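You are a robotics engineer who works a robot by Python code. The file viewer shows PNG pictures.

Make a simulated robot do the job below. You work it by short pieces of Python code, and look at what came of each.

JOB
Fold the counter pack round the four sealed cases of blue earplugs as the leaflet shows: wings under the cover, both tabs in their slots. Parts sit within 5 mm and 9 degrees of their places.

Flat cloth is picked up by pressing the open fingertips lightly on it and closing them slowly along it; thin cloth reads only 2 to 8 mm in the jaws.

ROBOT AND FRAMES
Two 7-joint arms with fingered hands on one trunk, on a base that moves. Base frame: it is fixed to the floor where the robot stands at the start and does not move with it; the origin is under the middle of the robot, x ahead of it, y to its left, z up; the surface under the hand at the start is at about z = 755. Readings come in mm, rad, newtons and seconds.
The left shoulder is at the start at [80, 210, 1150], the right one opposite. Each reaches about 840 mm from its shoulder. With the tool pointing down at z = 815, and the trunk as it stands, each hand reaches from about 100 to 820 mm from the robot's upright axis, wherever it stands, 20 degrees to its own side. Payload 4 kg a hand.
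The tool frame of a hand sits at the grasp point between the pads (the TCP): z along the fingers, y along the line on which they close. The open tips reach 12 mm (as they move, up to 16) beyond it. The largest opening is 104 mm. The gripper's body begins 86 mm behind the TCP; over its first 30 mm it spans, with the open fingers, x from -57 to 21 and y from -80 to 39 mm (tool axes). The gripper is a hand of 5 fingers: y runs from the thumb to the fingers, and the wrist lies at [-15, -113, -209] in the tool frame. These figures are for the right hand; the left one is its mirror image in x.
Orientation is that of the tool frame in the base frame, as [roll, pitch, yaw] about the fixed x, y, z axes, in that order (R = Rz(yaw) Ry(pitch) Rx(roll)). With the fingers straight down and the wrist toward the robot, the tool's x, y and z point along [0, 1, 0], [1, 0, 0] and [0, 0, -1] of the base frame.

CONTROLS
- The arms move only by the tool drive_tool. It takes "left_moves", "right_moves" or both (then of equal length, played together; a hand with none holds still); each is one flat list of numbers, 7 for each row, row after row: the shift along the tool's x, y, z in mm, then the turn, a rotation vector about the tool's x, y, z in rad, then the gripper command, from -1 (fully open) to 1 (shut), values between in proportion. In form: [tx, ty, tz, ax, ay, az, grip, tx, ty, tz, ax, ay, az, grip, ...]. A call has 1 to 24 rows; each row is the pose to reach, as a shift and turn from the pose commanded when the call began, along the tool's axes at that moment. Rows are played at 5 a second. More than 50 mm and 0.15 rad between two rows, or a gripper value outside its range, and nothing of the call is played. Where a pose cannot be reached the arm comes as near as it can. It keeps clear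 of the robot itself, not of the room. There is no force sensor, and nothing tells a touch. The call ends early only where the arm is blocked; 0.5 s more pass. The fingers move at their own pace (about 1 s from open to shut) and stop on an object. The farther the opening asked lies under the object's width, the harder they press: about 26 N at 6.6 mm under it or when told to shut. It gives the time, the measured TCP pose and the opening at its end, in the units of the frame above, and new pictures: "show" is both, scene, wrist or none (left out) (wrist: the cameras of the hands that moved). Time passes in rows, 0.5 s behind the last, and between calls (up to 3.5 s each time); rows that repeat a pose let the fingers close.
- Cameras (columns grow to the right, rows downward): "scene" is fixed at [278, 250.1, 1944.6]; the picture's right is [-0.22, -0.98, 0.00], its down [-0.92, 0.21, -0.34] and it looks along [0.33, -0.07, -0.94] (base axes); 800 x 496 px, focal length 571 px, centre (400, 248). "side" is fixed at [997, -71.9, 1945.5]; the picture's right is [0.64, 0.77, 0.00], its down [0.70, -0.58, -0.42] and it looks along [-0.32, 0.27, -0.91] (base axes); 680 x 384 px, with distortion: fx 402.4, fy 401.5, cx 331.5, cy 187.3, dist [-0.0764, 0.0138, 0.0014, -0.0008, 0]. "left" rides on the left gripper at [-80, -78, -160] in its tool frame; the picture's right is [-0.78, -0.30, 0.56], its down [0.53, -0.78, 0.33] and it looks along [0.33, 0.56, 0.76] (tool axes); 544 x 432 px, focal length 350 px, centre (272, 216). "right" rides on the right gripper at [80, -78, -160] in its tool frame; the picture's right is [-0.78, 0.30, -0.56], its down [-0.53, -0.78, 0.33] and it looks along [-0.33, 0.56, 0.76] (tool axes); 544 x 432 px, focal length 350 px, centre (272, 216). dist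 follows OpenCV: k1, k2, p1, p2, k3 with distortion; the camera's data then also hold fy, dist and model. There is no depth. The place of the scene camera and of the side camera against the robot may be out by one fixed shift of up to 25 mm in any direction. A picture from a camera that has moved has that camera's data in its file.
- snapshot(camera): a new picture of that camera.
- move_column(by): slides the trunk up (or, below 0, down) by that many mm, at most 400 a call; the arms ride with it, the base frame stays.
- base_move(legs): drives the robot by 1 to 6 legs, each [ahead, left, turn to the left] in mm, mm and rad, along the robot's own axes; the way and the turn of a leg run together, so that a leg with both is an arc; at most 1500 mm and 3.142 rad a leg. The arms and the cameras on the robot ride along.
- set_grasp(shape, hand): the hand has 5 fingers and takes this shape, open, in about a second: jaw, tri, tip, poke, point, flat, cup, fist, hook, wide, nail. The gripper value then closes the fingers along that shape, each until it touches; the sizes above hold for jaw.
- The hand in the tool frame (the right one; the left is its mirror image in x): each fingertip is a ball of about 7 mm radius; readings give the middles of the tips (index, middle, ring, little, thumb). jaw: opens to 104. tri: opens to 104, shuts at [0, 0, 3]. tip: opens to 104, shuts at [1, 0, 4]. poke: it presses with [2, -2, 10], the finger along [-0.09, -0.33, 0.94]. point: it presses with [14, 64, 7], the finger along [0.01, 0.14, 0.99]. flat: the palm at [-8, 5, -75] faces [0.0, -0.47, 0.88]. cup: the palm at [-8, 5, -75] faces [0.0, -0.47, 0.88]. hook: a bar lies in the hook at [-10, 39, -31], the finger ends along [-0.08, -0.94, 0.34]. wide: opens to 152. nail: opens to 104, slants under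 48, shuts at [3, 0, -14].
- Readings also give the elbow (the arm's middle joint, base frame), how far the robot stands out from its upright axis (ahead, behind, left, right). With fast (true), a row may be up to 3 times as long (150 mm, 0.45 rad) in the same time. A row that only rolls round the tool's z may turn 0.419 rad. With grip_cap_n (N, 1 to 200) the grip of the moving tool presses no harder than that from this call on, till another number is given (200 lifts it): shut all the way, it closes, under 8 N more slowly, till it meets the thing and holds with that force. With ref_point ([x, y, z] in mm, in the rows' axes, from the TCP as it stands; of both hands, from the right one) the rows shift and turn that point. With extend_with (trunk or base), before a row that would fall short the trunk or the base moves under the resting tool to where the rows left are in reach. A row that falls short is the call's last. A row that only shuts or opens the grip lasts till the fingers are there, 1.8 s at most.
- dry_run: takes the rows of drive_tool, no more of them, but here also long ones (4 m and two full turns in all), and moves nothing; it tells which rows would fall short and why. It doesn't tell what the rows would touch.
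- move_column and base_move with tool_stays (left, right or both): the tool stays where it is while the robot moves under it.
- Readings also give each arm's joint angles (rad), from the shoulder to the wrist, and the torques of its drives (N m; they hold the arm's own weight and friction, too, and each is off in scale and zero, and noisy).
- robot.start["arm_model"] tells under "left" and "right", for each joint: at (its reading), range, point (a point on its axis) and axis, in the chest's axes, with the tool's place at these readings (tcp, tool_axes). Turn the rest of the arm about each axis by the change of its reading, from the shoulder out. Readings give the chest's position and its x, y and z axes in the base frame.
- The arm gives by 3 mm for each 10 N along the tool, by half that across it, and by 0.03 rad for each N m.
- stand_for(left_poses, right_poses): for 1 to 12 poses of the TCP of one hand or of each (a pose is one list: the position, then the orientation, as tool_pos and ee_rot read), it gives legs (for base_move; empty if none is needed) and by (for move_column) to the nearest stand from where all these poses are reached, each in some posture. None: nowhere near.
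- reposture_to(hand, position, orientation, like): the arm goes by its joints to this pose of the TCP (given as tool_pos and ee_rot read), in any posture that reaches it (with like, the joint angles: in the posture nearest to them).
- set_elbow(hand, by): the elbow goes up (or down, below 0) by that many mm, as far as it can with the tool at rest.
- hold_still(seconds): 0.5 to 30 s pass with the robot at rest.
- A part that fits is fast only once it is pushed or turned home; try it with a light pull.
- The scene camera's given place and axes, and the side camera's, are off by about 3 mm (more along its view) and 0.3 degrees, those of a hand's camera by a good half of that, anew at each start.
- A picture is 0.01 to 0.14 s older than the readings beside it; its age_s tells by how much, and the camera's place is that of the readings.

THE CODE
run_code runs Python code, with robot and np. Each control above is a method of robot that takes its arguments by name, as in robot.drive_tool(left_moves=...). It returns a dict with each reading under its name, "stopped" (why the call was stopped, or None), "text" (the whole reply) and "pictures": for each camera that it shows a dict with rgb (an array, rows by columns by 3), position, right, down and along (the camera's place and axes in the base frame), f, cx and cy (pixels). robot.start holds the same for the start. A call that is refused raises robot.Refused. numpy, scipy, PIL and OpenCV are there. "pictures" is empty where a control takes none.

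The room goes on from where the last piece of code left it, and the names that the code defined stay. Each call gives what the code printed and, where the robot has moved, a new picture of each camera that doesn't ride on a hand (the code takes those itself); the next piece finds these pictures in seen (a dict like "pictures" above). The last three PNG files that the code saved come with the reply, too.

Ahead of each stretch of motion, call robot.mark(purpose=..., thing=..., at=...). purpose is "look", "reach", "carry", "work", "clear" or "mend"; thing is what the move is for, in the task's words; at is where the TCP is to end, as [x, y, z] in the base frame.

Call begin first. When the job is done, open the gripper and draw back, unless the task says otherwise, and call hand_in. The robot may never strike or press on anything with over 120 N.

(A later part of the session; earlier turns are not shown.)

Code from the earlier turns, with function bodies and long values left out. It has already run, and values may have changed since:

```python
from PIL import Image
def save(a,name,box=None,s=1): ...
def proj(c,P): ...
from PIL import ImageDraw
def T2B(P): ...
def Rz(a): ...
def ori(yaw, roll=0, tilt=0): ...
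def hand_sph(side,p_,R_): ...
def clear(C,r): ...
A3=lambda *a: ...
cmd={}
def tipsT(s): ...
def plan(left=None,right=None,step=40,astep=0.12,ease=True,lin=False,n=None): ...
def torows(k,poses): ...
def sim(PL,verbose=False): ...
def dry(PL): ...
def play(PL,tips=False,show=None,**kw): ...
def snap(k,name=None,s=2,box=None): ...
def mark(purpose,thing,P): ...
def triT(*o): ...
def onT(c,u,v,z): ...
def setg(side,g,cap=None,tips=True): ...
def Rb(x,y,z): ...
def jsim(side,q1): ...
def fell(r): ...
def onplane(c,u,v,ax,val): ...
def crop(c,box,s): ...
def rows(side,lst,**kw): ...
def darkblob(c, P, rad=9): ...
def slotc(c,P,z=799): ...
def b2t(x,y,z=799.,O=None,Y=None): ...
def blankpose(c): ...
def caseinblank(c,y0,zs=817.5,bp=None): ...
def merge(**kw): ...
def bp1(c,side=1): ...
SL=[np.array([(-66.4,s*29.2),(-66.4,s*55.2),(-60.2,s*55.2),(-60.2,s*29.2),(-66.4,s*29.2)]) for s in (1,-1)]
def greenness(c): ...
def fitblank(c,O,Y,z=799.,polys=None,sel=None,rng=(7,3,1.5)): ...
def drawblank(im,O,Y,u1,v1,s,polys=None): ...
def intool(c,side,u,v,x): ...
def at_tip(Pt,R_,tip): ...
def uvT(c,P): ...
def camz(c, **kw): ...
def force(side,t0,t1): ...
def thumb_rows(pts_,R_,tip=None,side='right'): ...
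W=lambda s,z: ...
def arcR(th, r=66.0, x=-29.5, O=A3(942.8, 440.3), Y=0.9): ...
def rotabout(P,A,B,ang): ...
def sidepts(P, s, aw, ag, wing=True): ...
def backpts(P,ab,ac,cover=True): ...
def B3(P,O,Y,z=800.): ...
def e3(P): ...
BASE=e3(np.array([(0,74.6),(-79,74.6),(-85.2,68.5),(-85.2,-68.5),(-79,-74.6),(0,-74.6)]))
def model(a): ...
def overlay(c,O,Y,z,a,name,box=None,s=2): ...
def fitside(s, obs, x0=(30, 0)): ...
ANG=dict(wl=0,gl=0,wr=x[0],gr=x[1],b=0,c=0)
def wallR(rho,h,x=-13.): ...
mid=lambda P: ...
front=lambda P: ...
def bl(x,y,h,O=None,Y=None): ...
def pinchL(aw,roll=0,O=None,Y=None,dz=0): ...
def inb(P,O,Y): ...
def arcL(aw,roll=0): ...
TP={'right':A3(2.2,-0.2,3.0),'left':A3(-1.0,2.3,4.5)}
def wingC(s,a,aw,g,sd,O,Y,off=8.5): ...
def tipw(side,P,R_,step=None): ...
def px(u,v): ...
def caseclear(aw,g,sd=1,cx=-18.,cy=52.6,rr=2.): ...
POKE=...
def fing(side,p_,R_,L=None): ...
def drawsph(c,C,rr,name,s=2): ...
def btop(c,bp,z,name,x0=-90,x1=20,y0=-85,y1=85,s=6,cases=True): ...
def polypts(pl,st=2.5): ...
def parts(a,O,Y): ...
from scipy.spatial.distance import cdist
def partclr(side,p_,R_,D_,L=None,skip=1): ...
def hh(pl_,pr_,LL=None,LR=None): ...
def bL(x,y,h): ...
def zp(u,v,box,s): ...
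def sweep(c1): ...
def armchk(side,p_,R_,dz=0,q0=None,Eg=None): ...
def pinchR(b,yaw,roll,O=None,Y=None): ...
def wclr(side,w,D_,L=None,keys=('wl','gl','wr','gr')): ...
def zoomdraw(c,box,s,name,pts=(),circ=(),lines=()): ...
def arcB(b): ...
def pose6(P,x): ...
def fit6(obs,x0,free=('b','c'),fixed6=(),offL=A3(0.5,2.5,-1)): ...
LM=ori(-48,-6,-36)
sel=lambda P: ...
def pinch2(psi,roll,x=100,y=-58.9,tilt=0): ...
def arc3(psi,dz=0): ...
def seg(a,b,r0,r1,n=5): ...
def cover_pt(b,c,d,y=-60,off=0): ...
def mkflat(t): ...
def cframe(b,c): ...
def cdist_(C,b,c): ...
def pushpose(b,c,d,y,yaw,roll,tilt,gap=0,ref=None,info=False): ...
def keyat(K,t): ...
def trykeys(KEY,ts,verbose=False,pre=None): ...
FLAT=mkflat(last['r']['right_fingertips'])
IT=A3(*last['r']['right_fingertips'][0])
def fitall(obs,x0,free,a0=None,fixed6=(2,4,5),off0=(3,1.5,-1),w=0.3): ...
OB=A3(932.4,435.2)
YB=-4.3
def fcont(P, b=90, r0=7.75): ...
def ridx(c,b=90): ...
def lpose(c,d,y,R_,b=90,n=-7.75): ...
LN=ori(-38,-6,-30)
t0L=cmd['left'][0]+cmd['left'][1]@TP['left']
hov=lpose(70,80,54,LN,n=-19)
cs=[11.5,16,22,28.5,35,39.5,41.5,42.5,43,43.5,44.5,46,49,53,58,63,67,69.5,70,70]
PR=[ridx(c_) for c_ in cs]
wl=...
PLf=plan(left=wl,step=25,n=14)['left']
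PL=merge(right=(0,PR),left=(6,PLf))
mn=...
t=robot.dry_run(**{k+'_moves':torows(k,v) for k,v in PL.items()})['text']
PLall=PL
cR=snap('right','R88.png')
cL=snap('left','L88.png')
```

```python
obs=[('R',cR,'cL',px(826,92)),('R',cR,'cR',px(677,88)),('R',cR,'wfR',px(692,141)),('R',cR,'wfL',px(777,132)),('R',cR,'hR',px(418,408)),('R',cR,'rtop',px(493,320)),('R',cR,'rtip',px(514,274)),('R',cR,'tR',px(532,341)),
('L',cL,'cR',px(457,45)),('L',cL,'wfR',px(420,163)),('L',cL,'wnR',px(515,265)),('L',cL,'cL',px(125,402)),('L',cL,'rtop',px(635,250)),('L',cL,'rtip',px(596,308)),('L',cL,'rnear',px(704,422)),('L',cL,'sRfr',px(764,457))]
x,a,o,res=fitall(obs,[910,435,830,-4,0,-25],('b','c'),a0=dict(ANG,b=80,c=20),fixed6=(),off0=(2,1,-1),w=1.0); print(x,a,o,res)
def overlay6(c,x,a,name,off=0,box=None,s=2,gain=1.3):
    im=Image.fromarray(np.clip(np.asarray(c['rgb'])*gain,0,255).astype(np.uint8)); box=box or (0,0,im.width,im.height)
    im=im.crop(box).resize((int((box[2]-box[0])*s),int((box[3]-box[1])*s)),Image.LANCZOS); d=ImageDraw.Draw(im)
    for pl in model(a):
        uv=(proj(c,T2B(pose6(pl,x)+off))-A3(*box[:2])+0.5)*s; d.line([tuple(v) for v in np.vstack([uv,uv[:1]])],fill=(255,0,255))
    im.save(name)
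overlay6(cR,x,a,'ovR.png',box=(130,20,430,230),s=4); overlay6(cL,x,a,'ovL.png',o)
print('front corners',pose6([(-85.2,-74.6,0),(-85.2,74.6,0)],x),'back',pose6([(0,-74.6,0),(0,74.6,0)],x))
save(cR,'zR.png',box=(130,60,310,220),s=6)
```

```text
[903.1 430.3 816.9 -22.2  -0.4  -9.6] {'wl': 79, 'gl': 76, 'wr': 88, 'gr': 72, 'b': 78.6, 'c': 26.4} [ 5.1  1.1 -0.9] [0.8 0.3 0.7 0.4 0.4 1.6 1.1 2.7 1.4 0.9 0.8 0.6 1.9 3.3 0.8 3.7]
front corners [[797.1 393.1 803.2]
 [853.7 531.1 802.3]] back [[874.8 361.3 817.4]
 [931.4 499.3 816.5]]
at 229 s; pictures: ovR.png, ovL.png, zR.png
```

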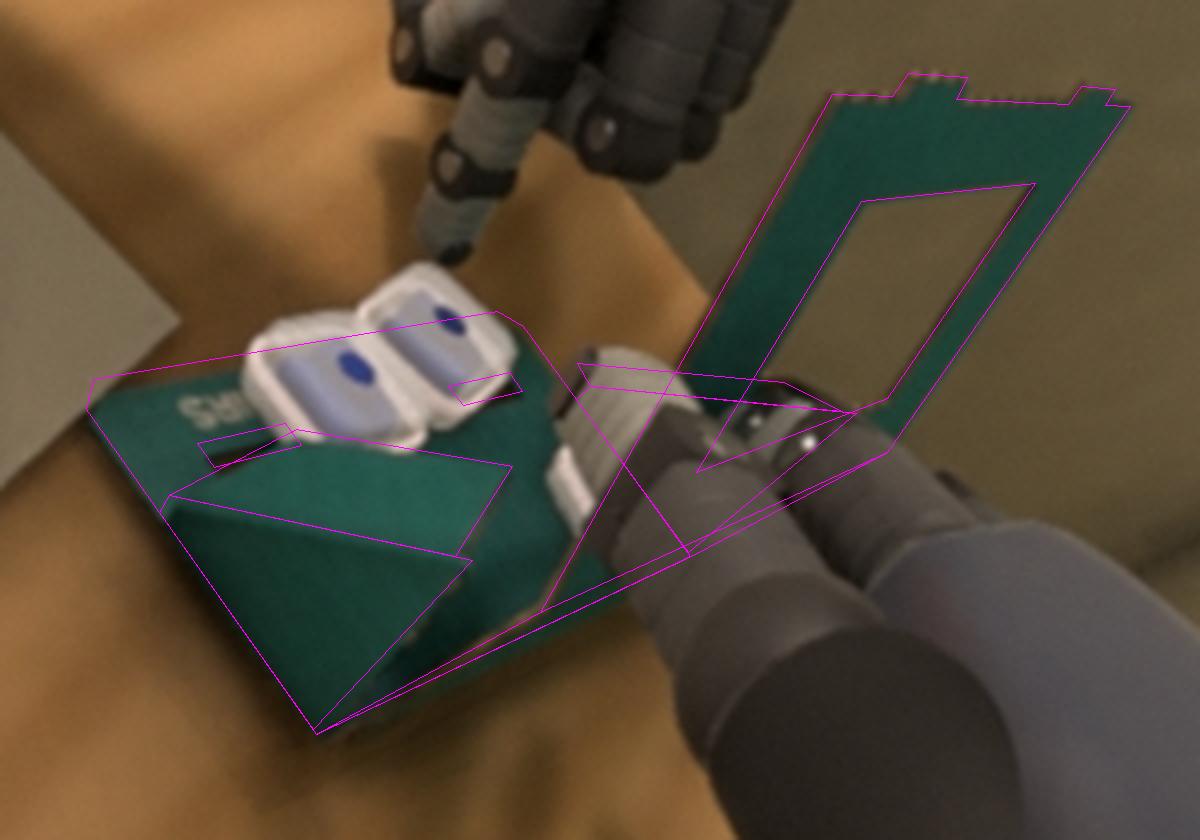

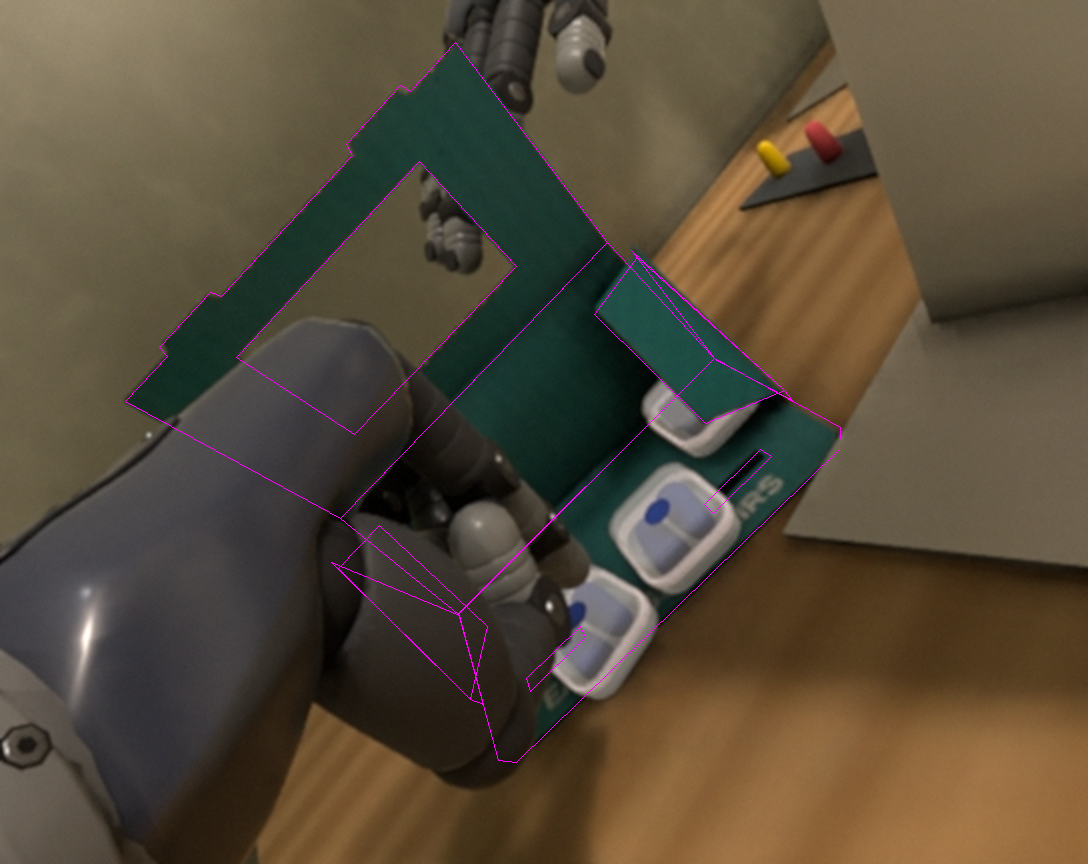

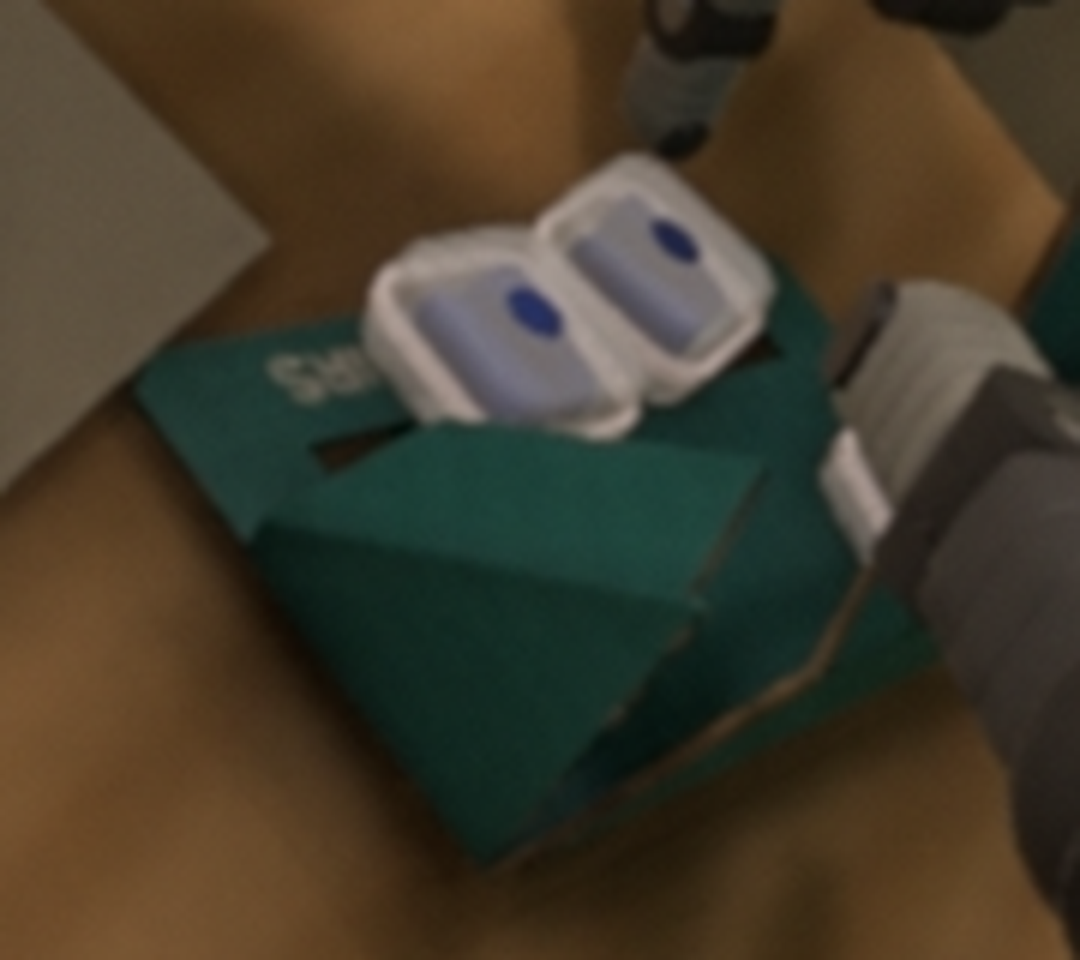

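```python
x6=x.copy(); a6=dict(a)
p_,R_=cmd['right']; ti=p_+R_@IT; dx=A3(np.cos(np.radians(-18)),np.sin(np.radians(-18)),0)
def rw(P,R_,st=None): return (A3(*P)-R_@IT,R_,-1.0)+((st,) if st else ())
wps=[rw(ti+dx*24+A3(0,0,1),ori(96,8,-5),6),rw(ti+dx*60+A3(0,0,1),ori(91,9,-5),12),rw(A3(972,356,914),ori(87,10,-5),20)]
PL=plan(right=wps); sim(PL)
for w in PL['right']: print(w[0]+w[1]@IT,end=' ')
t=robot.dry_run(right_moves=torows('right',PL['right']))['text']; print(t[:60])
if t.startswith('every'):
    mark('mend','counter pack',PL['right'][-1][0])
    r=play(PL,tips=True)
    cR=snap('right','R89.png'); cL=snap('left','L89.png')
```

```text
sim right 8 rows arm (30, 'C', 13, 7) hand (28, 'C', 0, 7) err 0.0 elbow [ 875.9  -75.6 1282.5] [1.21, 0.93, -2.37, 1.3, 2.21, -0.13, -1.66]
[883.7 385.5 919.8] [888.7 383.9 920.1] [896.6 381.3 920.4] [906.6 378.1 920.7] [920.8 373.6 920.9] [937.5 368.  920.7] [955.5 361.8 918. ] [972. 356. 914.] every row is in reach
right fingertips at the last pose, as 
["right joints allow a turn about the tool's z of: [2.793, -3.665]"]
t 231.6 chest [ 529.4  247.4 1450.2] hd 28.2
right [981.7 259.9 880. ] dev [-1.3  0.1  0.3] [-0.1 -0.1  0.1] gap 96.1 elbow [ 875.6  -76.4 1284.4] clr (30, 'C', 13) (29, 'C', 0) q [1.21, 0.94, -2.38, 1.31, 2.23, -0.12, -1.69]
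   tips tool [[11.3, 95.6, -25.1], [-9.7, 107.0, -18.8], [-33.1, 97.9, -23.6], [-54.7, 76.1, -35.8], [40.7, 57.3, -46.5]] 
   tips T [[970.9, 353.8, 910.9], [993.2, 364.3, 909.3], [1014.9, 353.4, 917.3], [1032.8, 329.4, 931.2], [936.2, 316.0, 923.5]]
at 232 s; pictures: scene, side, R89.png, L89.png
```

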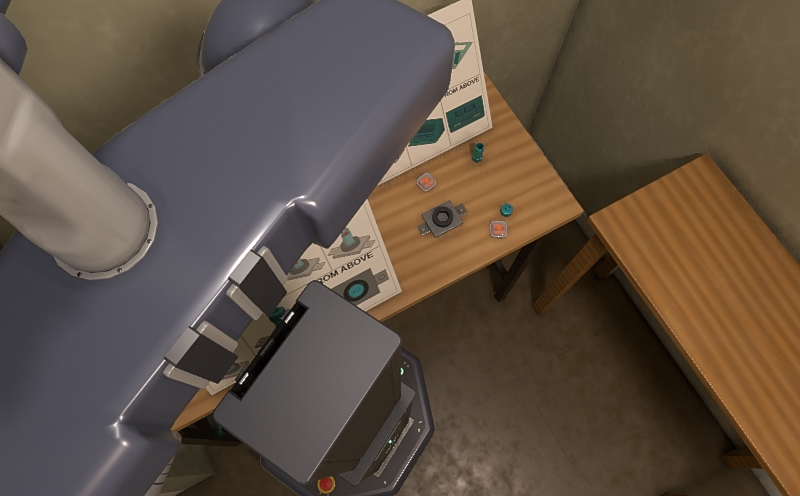

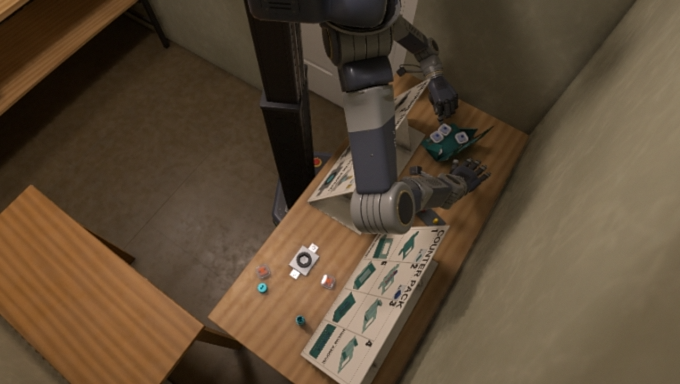

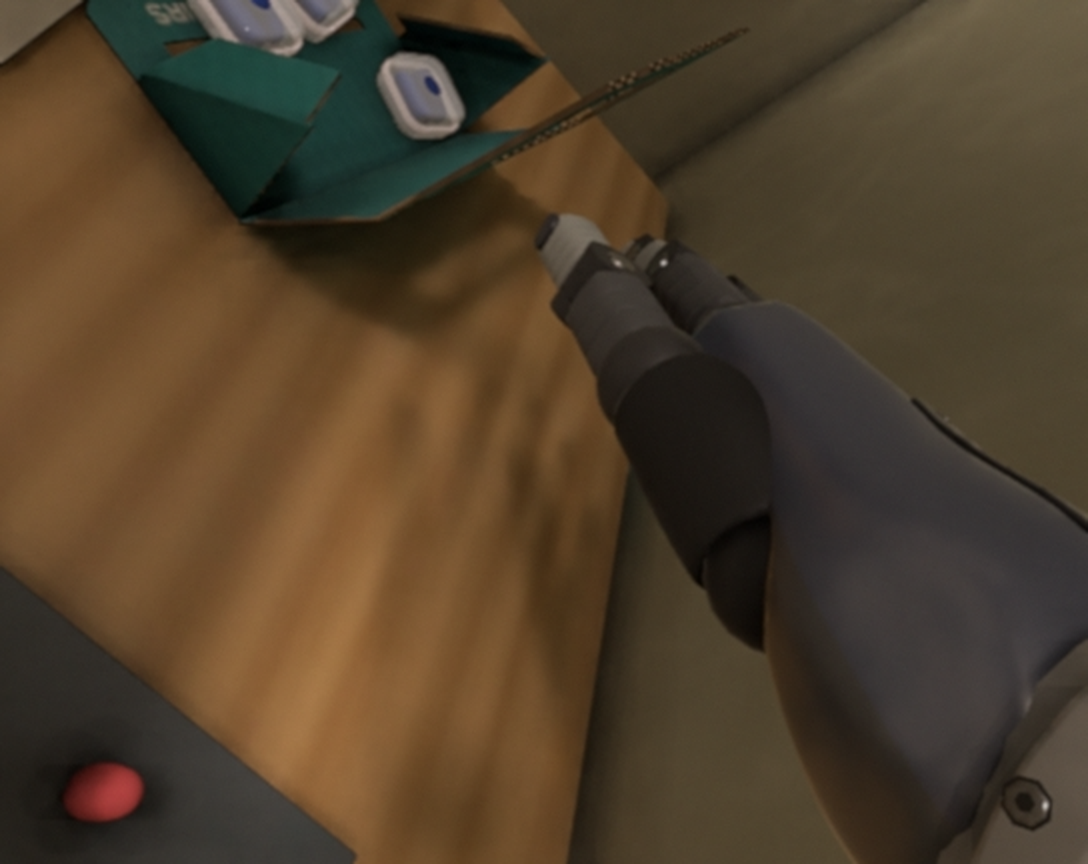

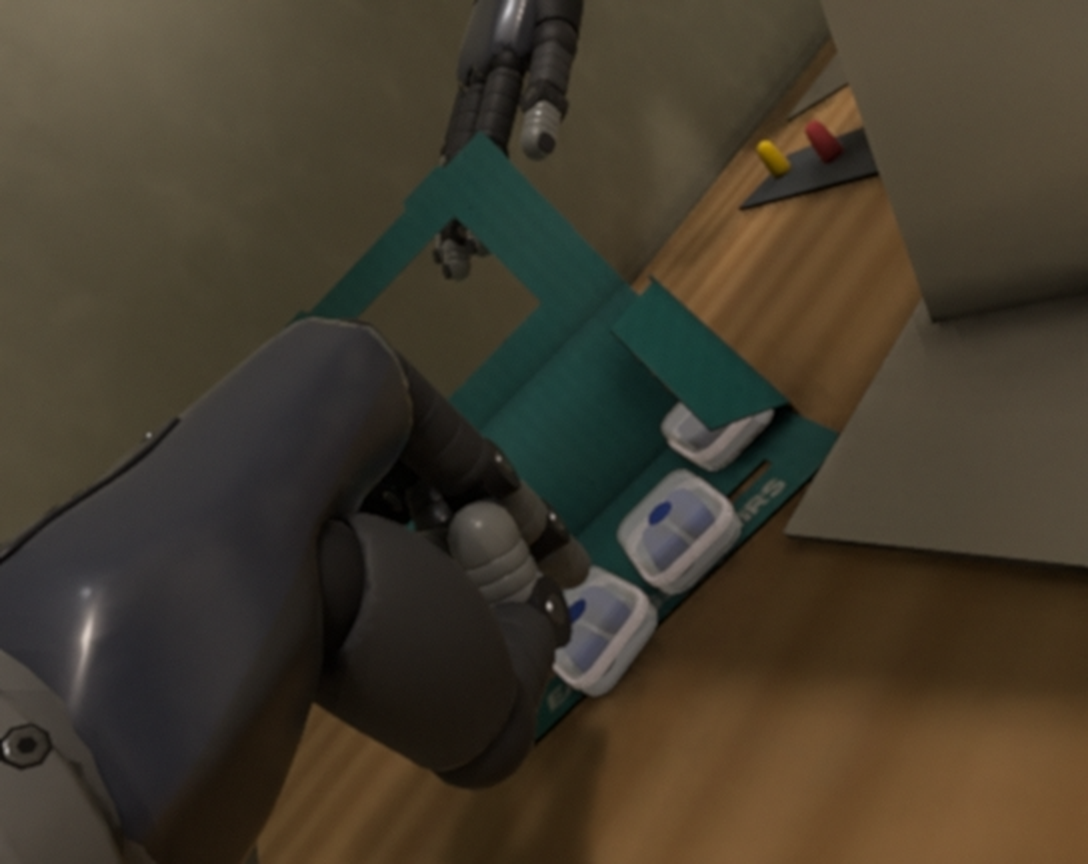

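```python
obs=[('R',cR,'hR',px(241,220)),('R',cR,'tR',px(381,219)),('R',cR,'cL',px(748,30)),('R',cR,'rtop',px(310,122)),('R',cR,'rtip',px(340,70)),('R',cR,'rnear',px(213,40)),('R',cR,'ltop',px(547,62)),('R',cR,'sRfr',px(164,43)),
('L',cL,'cR',px(481,133)),('L',cL,'wfR',px(455,216)),('L',cL,'wnR',px(540,301)),('L',cL,'rtop',px(652,278)),('L',cL,'rtip',px(612,328)),('L',cL,'rnear',px(711,431)),('L',cL,'sRfr',px(771,464))]
x,a,o,res=fitall(obs,[905,430,800,-22,0,0],('b','c','wr','gr','wl'),a0=dict(ANG,b=62,c=12),off0=(3,1,-1),w=1.0); print(x,a,o,res)
overlay6(cR,x,a,'ovR.png',box=(30,0,390,130),s=3.3)
OB=x[:2].copy(); YB=x[3]; OL=OB+o[:2]; YL=YB; ANG.update(a); offL=o
im1=btop(cL,(OL,YL),817.5+o[2],None,x0=-100,x1=15,y0=-85,y1=85,s=6)
im2=btop(cR,(OB,YB),817.5,None,x0=-100,x1=15,y0=-85,y1=85,s=6)
im1.save('tL.png'); im2.save('tR.png')
for nm,c_,uv,off in (('c3L',cL,px(660,514),o),('c2L',cL,px(576,609),o),('c1R',cR,px(433,86),0*o),('c3R',cR,px(261,1),0*o)):
    s_=onT(c_,*uv,817.5+off[2]); print(nm,inb(s_-off,OB,YB))
```

```text
[908.2 430.2 800.  -22.5   0.    0. ] {'wl': 82.2, 'gl': 76, 'wr': 85.6, 'gr': 71.7, 'b': 60.8, 'c': 21.4} [ 4.2  0.5 -0.1] [0.4 1.2 1.  2.2 0.2 4.4 0.8 0.6 0.9 0.5 0.6 0.7 1.1 0.8 2.3]
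c3L [-67.9 -18.1]
c2L [-74.3  21.9]
c1R [-20.4  50.5]
c3R [-67.  -17.8]
at 232 s; pictures: ovR.png, tL.png, tR.png
```

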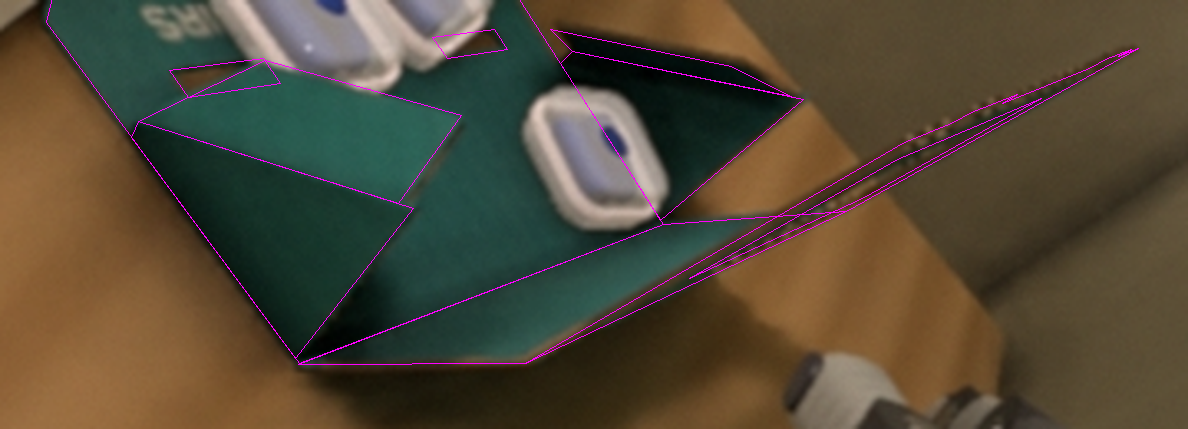

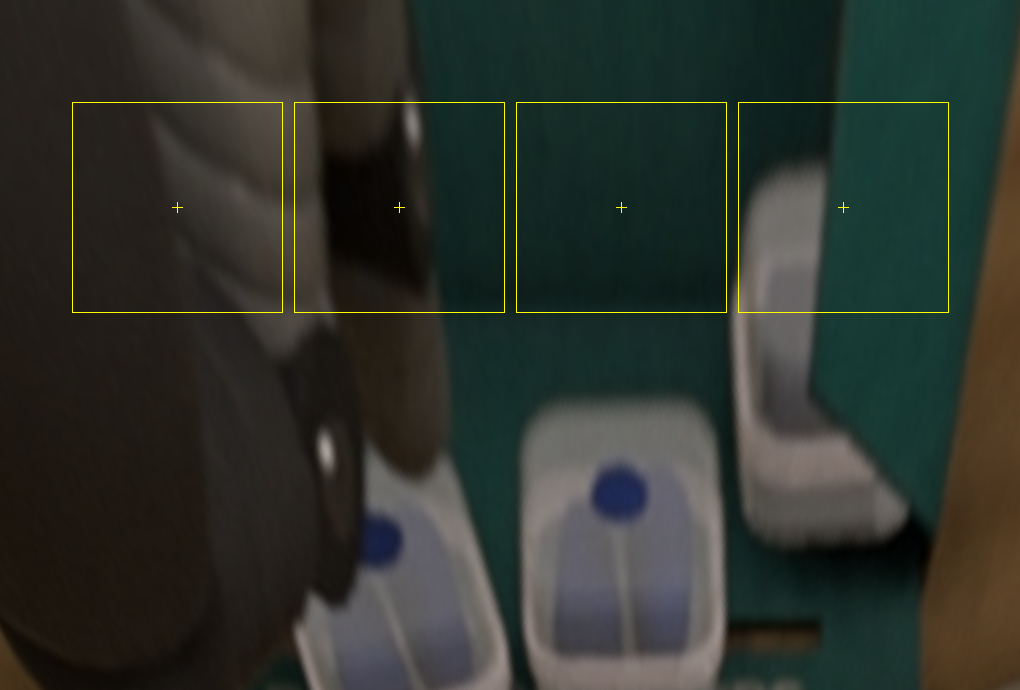

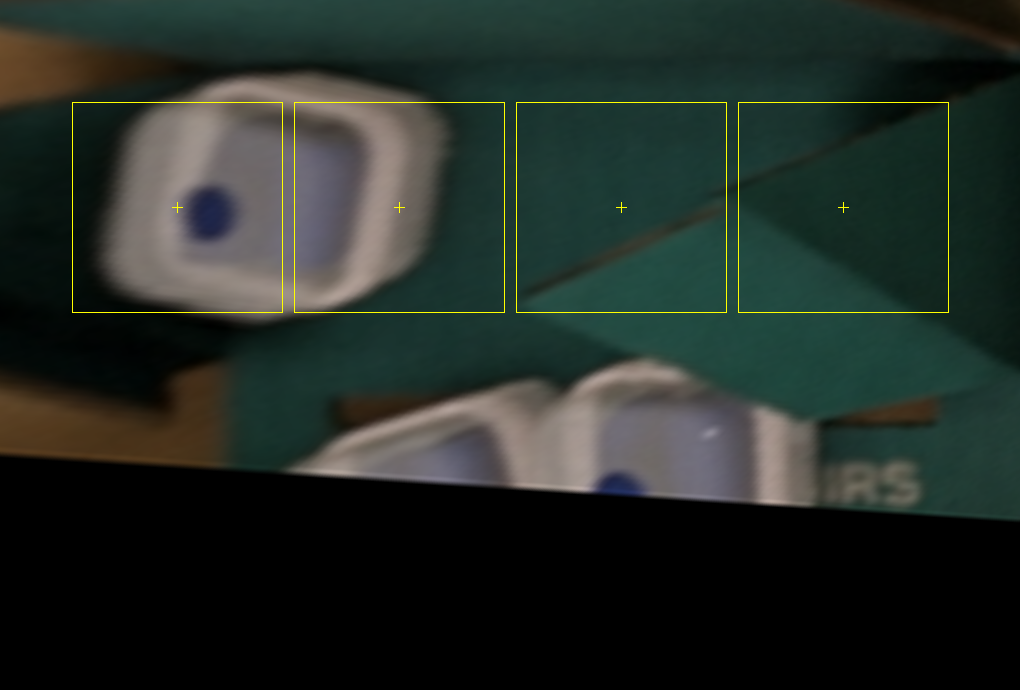

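```python
overlay6(cL,x,ANG,'ovL.png',o,box=(250,180,440,400),s=4.5,gain=1.6)
CASES={1:(-20.4,50.5,-12),2:(-74.3,21.9,20),3:(-67.5,-18,1),4:(-29.5,-54,-2)}
def casepts(cs_,O,Y):
    g=np.linspace(-16.5,16.5,12); top=np.array([(a_,b_,17.5) for a_ in g for b_ in g]); sd=np.array([(a_,s_*17.5,h) for a_ in g for s_ in (-1,1) for h in (3,8,13)]+[(s_*17.5,a_,h) for a_ in g for s_ in (-1,1) for h in (3,8,13)])
    return {'case%d'%k:B3(np.vstack([top,sd])@Rz(v[2]).T+A3(v[0],v[1],0),O,Y,800) for k,v in cs_.items()}
def world(cs_,O=None,Y=None,a=None):
    O=OL if O is None else O; Y=YL if Y is None else Y
    D_=parts(a or ANG,O,Y); D_.pop('cases'); D_.pop('base'); D_.update(casepts(cs_,O,Y)); return D_
home={1:CASES[1],2:CASES[2],3:(-19,-18,0),4:CASES[4]}
for R_,nm in ((LN,'LN'),(ori(-45,-6,-25),'a'),(ori(-45,8,-25),'b'),(ori(-55,5,-25),'c'),(ori(-50,-15,-25),'d'),(ori(-38,8,-32),'e')):
    for lab,P,cs_ in (('start3',(-96,-17.5,10),CASES),('end3',(-43.5,-17.5,10),home),('start4',(-56,-42,10),home),('end4',(-43.5,-42,10),{**home,4:(-19,-54,0)}),('start2',(-103,18,10),home),('end2',(-43.5,18,10),{**home,2:(-19,18,0),1:(-19,54,0)})):
        w=tipw('left',bL(*P),R_); print(nm,lab,armchk('left',*w[:2])[:2],clear(*hand_sph('left',*w[:2]))[:2],{k:v for k,v in partclr('left',w[0],w[1],world(cs_),POKE,0).items() if v[0]<8 and not(k.startswith('case') and v[1]<2)})
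```

```text
LN start3 (np.float64(0.0), (80, 'wallL', 13)) (23, 'K') {}
LN end3 (np.float64(0.0), (63, 'K', 12)) (-12, 'K') {}
LN start4 (np.float64(0.0), (50, 'K', 13)) (-13, 'K') {'gr': (2, 1)}
LN end4 (np.float64(0.0), (45, 'K', 13)) (-23, 'K') {'gr': (-2, 1)}
LN start2 (np.float64(0.0), (44, 'wallL', 13)) (43, 'wallL') {}
LN end2 (np.float64(0.0), (67, 'wallL', 13)) (23, 'K') {'gl': (5, 9)}
a start3 (np.float64(0.0), (69, 'wallL', 13)) (33, 'K') {}
a end3 (np.float64(0.0), (68, 'K', 12)) (3, 'K') {}
a start4 (np.float64(0.0), (60, 'K', 13)) (-12, 'K') {'gr': (1, 1)}
a end4 (np.float64(0.0), (53, 'K', 12)) (-21, 'K') {'gr': (-2, 1)}
a start2 (np.float64(0.0), (34, 'wallL', 13)) (32, 'wallL') {}
a end2 (np.float64(0.0), (56, 'wallL', 13)) (38, 'K') {'gl': (4, 12)}
b start3 (np.float64(0.0), (34, 'wallL', 13)) (33, 'wallL') {}
b end3 (np.float64(0.0), (54, 'wallL', 13)) (41, 'K') {'case2': (6, 15)}
b start4 (np.float64(0.0), (72, 'wallL', 13)) (20, 'K') {'gr': (3, 1)}
b end4 (np.float64(0.0), (71, 'K', 11)) (17, 'K') {'gr': (2, 1)}
b start2 (np.float64(0.0), (-1, 'wallL', 13)) (-3, 'wallL') {}
b end2 (np.float64(0.1), (21, 'wallL', 13)) (20, 'wallL') {'gl': (-5, 12)}
c start3 (np.float64(0.0), (24, 'wallL', 13)) (23, 'wallL') {}
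c end3 (np.float64(0.1), (45, 'wallL', 13)) (43, 'wallL') {'case2': (4, 15)}
c start4 (np.float64(0.0), (62, 'wallL', 13)) (38, 'K') {'gr': (3, 1)}
c end4 (np.float64(0.0), (67, 'wallL', 13)) (36, 'K') {'gr': (1, 1)}
c start2 (np.float64(0.0), (-11, 'wallL', 13)) (-12, 'wallL') {}
c end2 (np.float64(6.7), (15, 'wallL', 13)) (10, 'wallL') {'gl': (-7, 12)}
d start3 (np.float64(0.0), (80, 'wallL', 13)) (29, 'K') {}
d end3 (np.float64(0.0), (62, 'K', 12)) (-3, 'K') {}
d start4 (np.float64(0.0), (49, 'K', 13)) (-14, 'K') {'gr': (1, 1)}
d end4 (np.float64(0.0), (44, 'K', 13)) (-24, 'K') {'gr': (-4, 1)}
d start2 (np.float64(0.0), (44, 'wallL', 13)) (43, 'wallL') {}
d end2 (np.float64(0.0), (67, 'wallL', 13)) (32, 'K') {}
e start3 (np.float64(0.0), (38, 'wallL', 13)) (36, 'wallL') {}
e end3 (np.float64(0.0), (58, 'wallL', 13)) (30, 'K') {'case2': (5, 15)}
e start4 (np.float64(0.0), (76, 'wallL', 13)) (10, 'K') {'gr': (4, 1)}
e end4 (np.float64(0.0), (73, 'K', 11)) (6, 'K') {'gr': (2, 1)}
e start2 (np.float64(0.0), (3, 'wallL', 13)) (1, 'wallL') {}
e end2 (np.float64(1.3), (26, 'wallL', 13)) (24, 'wallL') {'gl': (-5, 9)}
at 232 s; pictures: ovL.png
```

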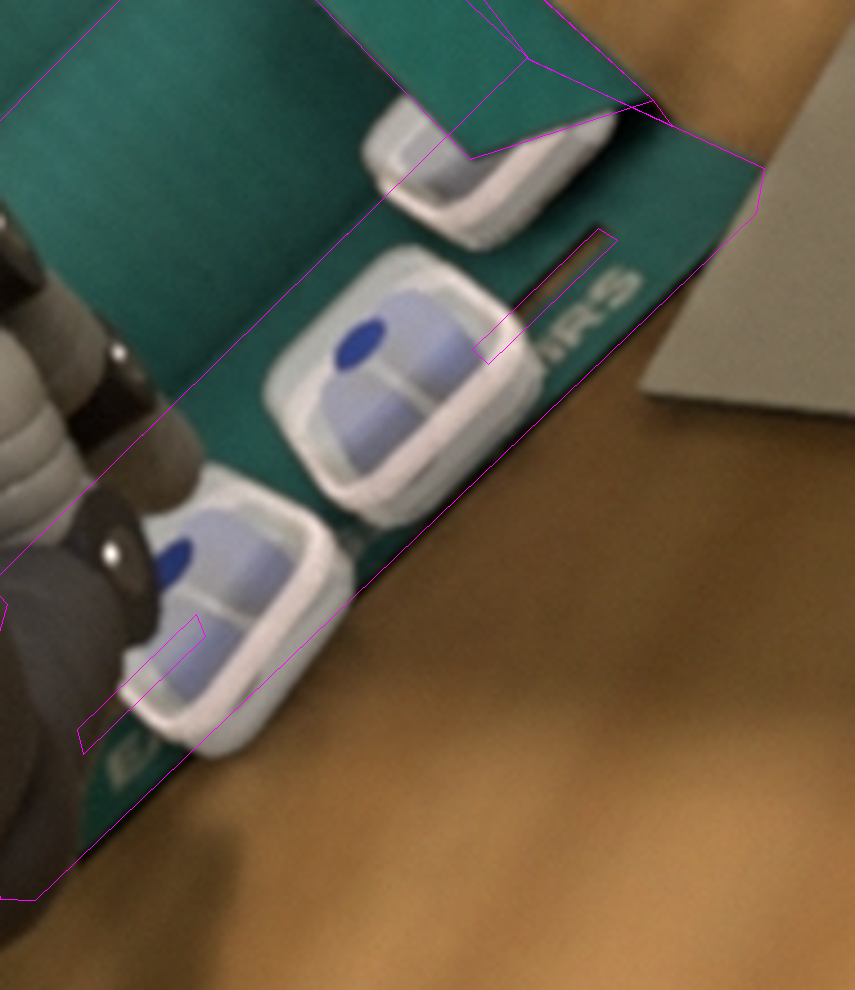

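```python
def score(R_,segs):
    m=99;det={}
    for P,cs_,ign in segs:
        w=tipw('left',bL(*P),R_); h=clear(*hand_sph('left',*w[:2]))
        C,rr=fing('left',*w[:2]); v=[(h[0]-18,h[1])]
        for k,Q in world(cs_).items():
            d=cdist(C,Q).min(1)-rr
            if k in ign: d=d[2:]
            elif k.startswith('case'): d=d[1:]+2
            v.append((round(d.min(),1),k))
        mm=min(v); 
        if mm[0]<m: m=mm[0];det=(mm[1],P)
    return m,det
h3={**CASES,3:(-19,-16.5,0)}; h4={**h3,4:(-19,-56,0)}; h1={**h4,1:(-19,56,0)}; h2={**h1,2:(-19,19,0)}
SEG={'A':[((-96,-17.5,10),CASES,('case3',)),((-43.5,-16.5,10),h3,('case3',))],
     'B':[((-54,-30,10),h3,('case4',)),((-39,-36.5,10),h4,('case4','case3'))],
     'C':[((-48,33,10),h4,('case1',)),((-39,36.5,10),h1,('case1',))],
     'D':[((-104,24,10),h1,('case2',)),((-43.5,19,10),h2,('case2',))]}
for k,sg in SEG.items():
    out=[]
    for yaw in range(-70,-19,8):
        for roll in range(-24,17,8):
            for tilt in (-12,-20,-28,-36):
                s_,det=score(ori(yaw,roll,tilt),sg); out.append((s_,yaw,roll,tilt,det))
    out.sort(key=lambda z:-z[0]); print(k)
    for o_ in out[:6]:
        R_=ori(*o_[1:4]); print('  ',o_,[armchk('left',*tipw('left',bL(*P),R_)[:2])[:2] for P,_,_ in sg])
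```

```text
A
   (np.float64(12.7), -62, 0, -12, ('case2', (-43.5, -16.5, 10))) [(np.float64(0.0), (57, 'wallL', 13)), (np.float64(0.0), (66, 'K', 11))]
   (np.float64(11.7), -70, 0, -12, ('case2', (-43.5, -16.5, 10))) [(np.float64(0.0), (50, 'wallL', 13)), (np.float64(0.0), (69, 'K', 10))]
   (np.float64(11.4), -70, -8, -12, ('case2', (-43.5, -16.5, 10))) [(np.float64(0.0), (60, 'wallL', 13)), (np.float64(0.0), (65, 'K', 11))]
   (np.float64(11.0), -70, -16, -12, ('case2', (-43.5, -16.5, 10))) [(np.float64(0.0), (71, 'wallL', 13)), (np.float64(0.0), (64, 'K', 11))]
   (np.float64(11.0), -70, 8, -12, ('case3', (-96, -17.5, 10))) [(np.float64(0.0), (41, 'wallL', 13)), (np.float64(0.1), (60, 'wallL', 13))]
   (np.float64(10.9), -62, 8, -12, ('case3', (-96, -17.5, 10))) [(np.float64(0.0), (44, 'wallL', 13)), (np.float64(0.0), (63, 'wallL', 13))]
B
   (np.float64(10.2), -46, 16, -28, ('gr', (-39, -36.5, 10))) [(np.float64(3.1), (39, 'wallL', 13)), (np.float64(5.6), (52, 'wallL', 13))]
   (np.float64(10.0), -54, 16, -20, ('gr', (-39, -36.5, 10))) [(np.float64(0.1), (44, 'wallL', 13)), (np.float64(2.2), (57, 'wallL', 13))]
   (np.float64(9.9), -46, 16, -20, ('gr', (-39, -36.5, 10))) [(np.float64(0.0), (52, 'wallL', 13)), (np.float64(0.0), (63, 'wallL', 13))]
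   (np.float64(9.9), -38, 16, -36, ('gr', (-39, -36.5, 10))) [(np.float64(10.7), (47, 'wallL', 13)), (np.float64(12.5), (59, 'wallL', 13))]
   (np.float64(9.8), -38, 16, -28, ('gr', (-39, -36.5, 10))) [(np.float64(0.0), (51, 'wallL', 13)), (np.float64(0.0), (63, 'wallL', 13))]
   (np.float64(9.7), -62, 16, -20, ('b', (-39, -36.5, 10))) [(np.float64(13.1), (46, 'wallL', 13)), (np.float64(16.7), (59, 'wallL', 13))]
C
   (np.float64(3.5), -54, -24, -12, ('case2', (-48, 33, 10))) [(np.float64(0.0), (68, 'K', 12)), (np.float64(0.0), (66, 'K', 12))]
   (np.float64(3.0), -62, -24, -12, ('case2', (-48, 33, 10))) [(np.float64(0.0), (72, 'wallL', 13)), (np.float64(0.0), (72, 'wallL', 13))]
   (np.float64(2.6), -70, -24, -12, ('case2', (-48, 33, 10))) [(np.float64(0.0), (54, 'wallL', 13)), (np.float64(0.0), (54, 'wallL', 13))]
   (np.float64(2.1), -70, -24, -20, ('case2', (-48, 33, 10))) [(np.float64(0.0), (33, 'wallL', 13)), (np.float64(0.0), (33, 'wallL', 13))]
   (np.float64(1.7), -62, -24, -20, ('case2', (-48, 33, 10))) [(np.float64(0.0), (52, 'wallL', 13)), (np.float64(0.0), (52, 'wallL', 13))]
   (np.float64(1.7), -54, -24, -20, ('case2', (-48, 33, 10))) [(np.float64(0.0), (73, 'wallL', 13)), (np.float64(0.0), (73, 'wallL', 13))]
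D
   (np.float64(14.0), -62, -24, -20, ('case3', (-43.5, 19, 10))) [(np.float64(0.0), (39, 'wallL', 13)), (np.float64(0.0), (66, 'wallL', 13))]
   (np.float64(13.1), -70, -24, -12, ('case3', (-43.5, 19, 10))) [(np.float64(0.0), (41, 'wallL', 13)), (np.float64(0.0), (69, 'wallL', 13))]
   (13, -54, -24, -28, ('K', (-43.5, 19, 10))) [(np.float64(0.0), (45, 'wallL', 13)), (np.float64(0.0), (72, 'wallL', 13))]
   (13, -54, -24, -36, ('wallL', (-104, 24, 10))) [(np.float64(0.1), (32, 'wallL', 13)), (np.float64(0.1), (60, 'wallL', 13))]
   (np.float64(12.2), -62, -24, -12, ('case3', (-43.5, 19, 10))) [(np.float64(0.0), (59, 'wallL', 13)), (np.float64(0.0), (70, 'K', 12))]
   (np.float64(12.1), -46, -16, -36, ('gl', (-43.5, 19, 10))) [(np.float64(0.0), (35, 'wallL', 13)), (np.float64(0.0), (63, 'wallL', 13))]
at 232 s; pictures: none, as the robot has not moved
```

```python
RA=ori(-60,4,-15); RC=ori(-60,-22,-16)
def lt(x_,y_,h,R_,st=None): return tipw('left',bL(x_,y_,h),R_,st)
print(inb(tipsT('left')[0],OL,YL))
P1=plan(left=[lt(-100,-12,32,ori(-56,2,-20),20),lt(-99,-17.7,12,RA,12)],astep=0.1)['left']
def seq(*wp,R_): return [(lt(*w,R_)[0],R_,-1.0) for w in wp]
P2=seq(*[(x_,np.interp(x_,[-92,-44],[-17.9,-16.8]),10.5) for x_ in (-96,-91,-85,-78,-71,-64,-57,-51,-46.5,-44)],(-47,-17,11),(-54,-22,12),(-56,-28,12),R_=RA)
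PL={'left':P1+P2}
for w in P1: print(inb(w[0]+w[1]@TP['left'],OL,YL),round((w[0]+w[1]@TP['left'])[2]),partclr('left',w[0],w[1],world(CASES),POKE,0))
sim(PL); print(min(hh(w,cmd['right'],POKE,FLAT)[0] for w in PL['left']))
t=robot.dry_run(left_moves=torows('left',PL['left']))['text']; print(t[:60])
```

```text
[-96.    7.1]
[-96.9   3.8] 838 {}
[-98.4  -1.5] 837 {}
[-99.5  -7. ] 835 {}
[-100.  -12.] 832 {'case3': (15, 0)}
[-99.7 -15.6] 823 {'case3': (10, 0)}
[-99.  -17.7] 812 {'case3': (8, 0)}
sim left 19 rows arm (29, 'wallL', 13, 1) hand (27, 'wallL', 0, 1) err 0.0 elbow [ 574.6  477.7 1159.5] [-0.3, 0.32, 0.34, 0.58, 0.9, -1.16, -2.05]
95
every row is in reach
left fingertips at the last pose, as n
at 232 s; pictures: scene, side
```

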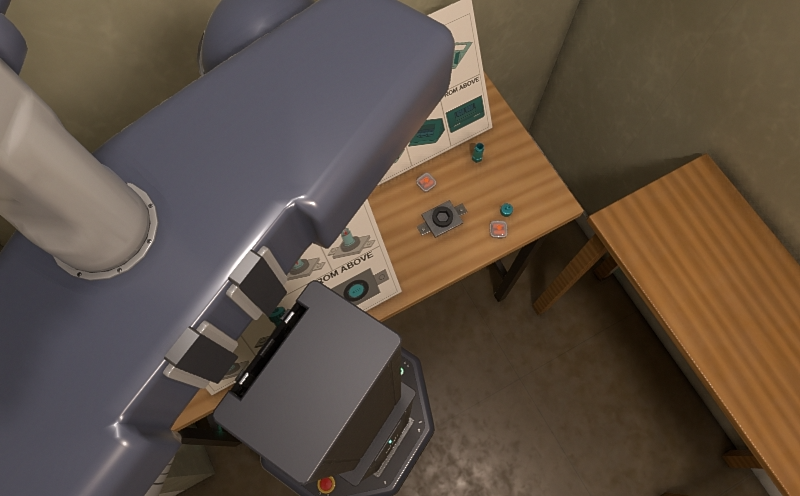

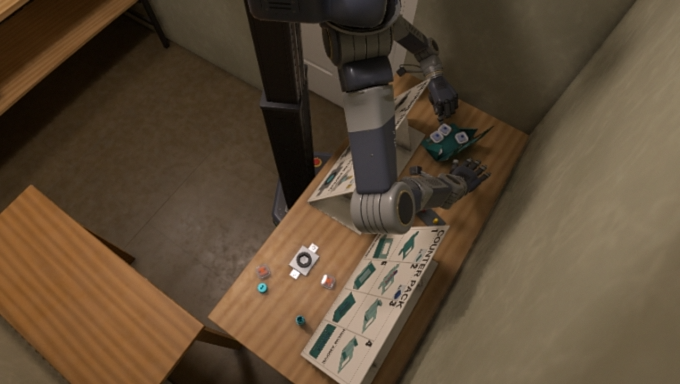

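```python
mark('mend','blue earplug case',P2[9][0])
r=play({'left':P1},tips=True)
cL=snap('left','L90.png')
def basefit(c,O,Y,z=799.5):
    polys=[(BASE[:,:2] if np.allclose(BASE[0],BASE[-1]) else np.vstack([BASE[:,:2],BASE[:1,:2]]),1),(SL[0],-1),(SL[1],-1)]
    return fitblank(c,O,Y,z,polys=polys,sel=lambda P:P[:,0]<-58,rng=(5,2.5,1.5))
print(basefit(cL,OL,YL))
btop(cL,(OL,YL),817.5,'tL.png',x0=-110,x1=15,y0=-85,y1=85,s=6)
overlay(cL,OL,YL,800,ANG,'ovL.png')
print(inb(tipsT('left')[0],OL,YL))
```

```text
["left joints allow a turn about the tool's z of: [1.047, -1.047]"]
t 233.3 chest [ 530.2  247.4 1450.5] hd 28.2
left [814.4 453.9 814.7] dev [-1.6  0.1 -0.1] [ 0.   0.3 -0.1] gap 0.0 elbow [ 549.1  477.  1155.7] clr (42, 'wallL', 13) (41, 'wallL', 0) q [-0.22, 0.23, 0.36, 0.7, 0.87, -1.26, -2.08]
   tips tool [[-2.0, 1.4, 3.0], [9.3, -2.7, -47.3], [25.7, -7.3, -54.7], [37.2, -8.8, -62.3], [-6.0, -3.2, -41.6]] 
   tips T [[813.5, 451.0, 812.3], [818.2, 472.9, 858.9], [829.8, 486.6, 863.7], [838.6, 495.3, 869.8], [805.0, 464.5, 854.4]]
(array([911.6, 431. ]), -22.2, (35, 0.19))
[-99.1 -19. ]
at 233 s; pictures: scene, side, L90.png, tL.png, ovL.png
```

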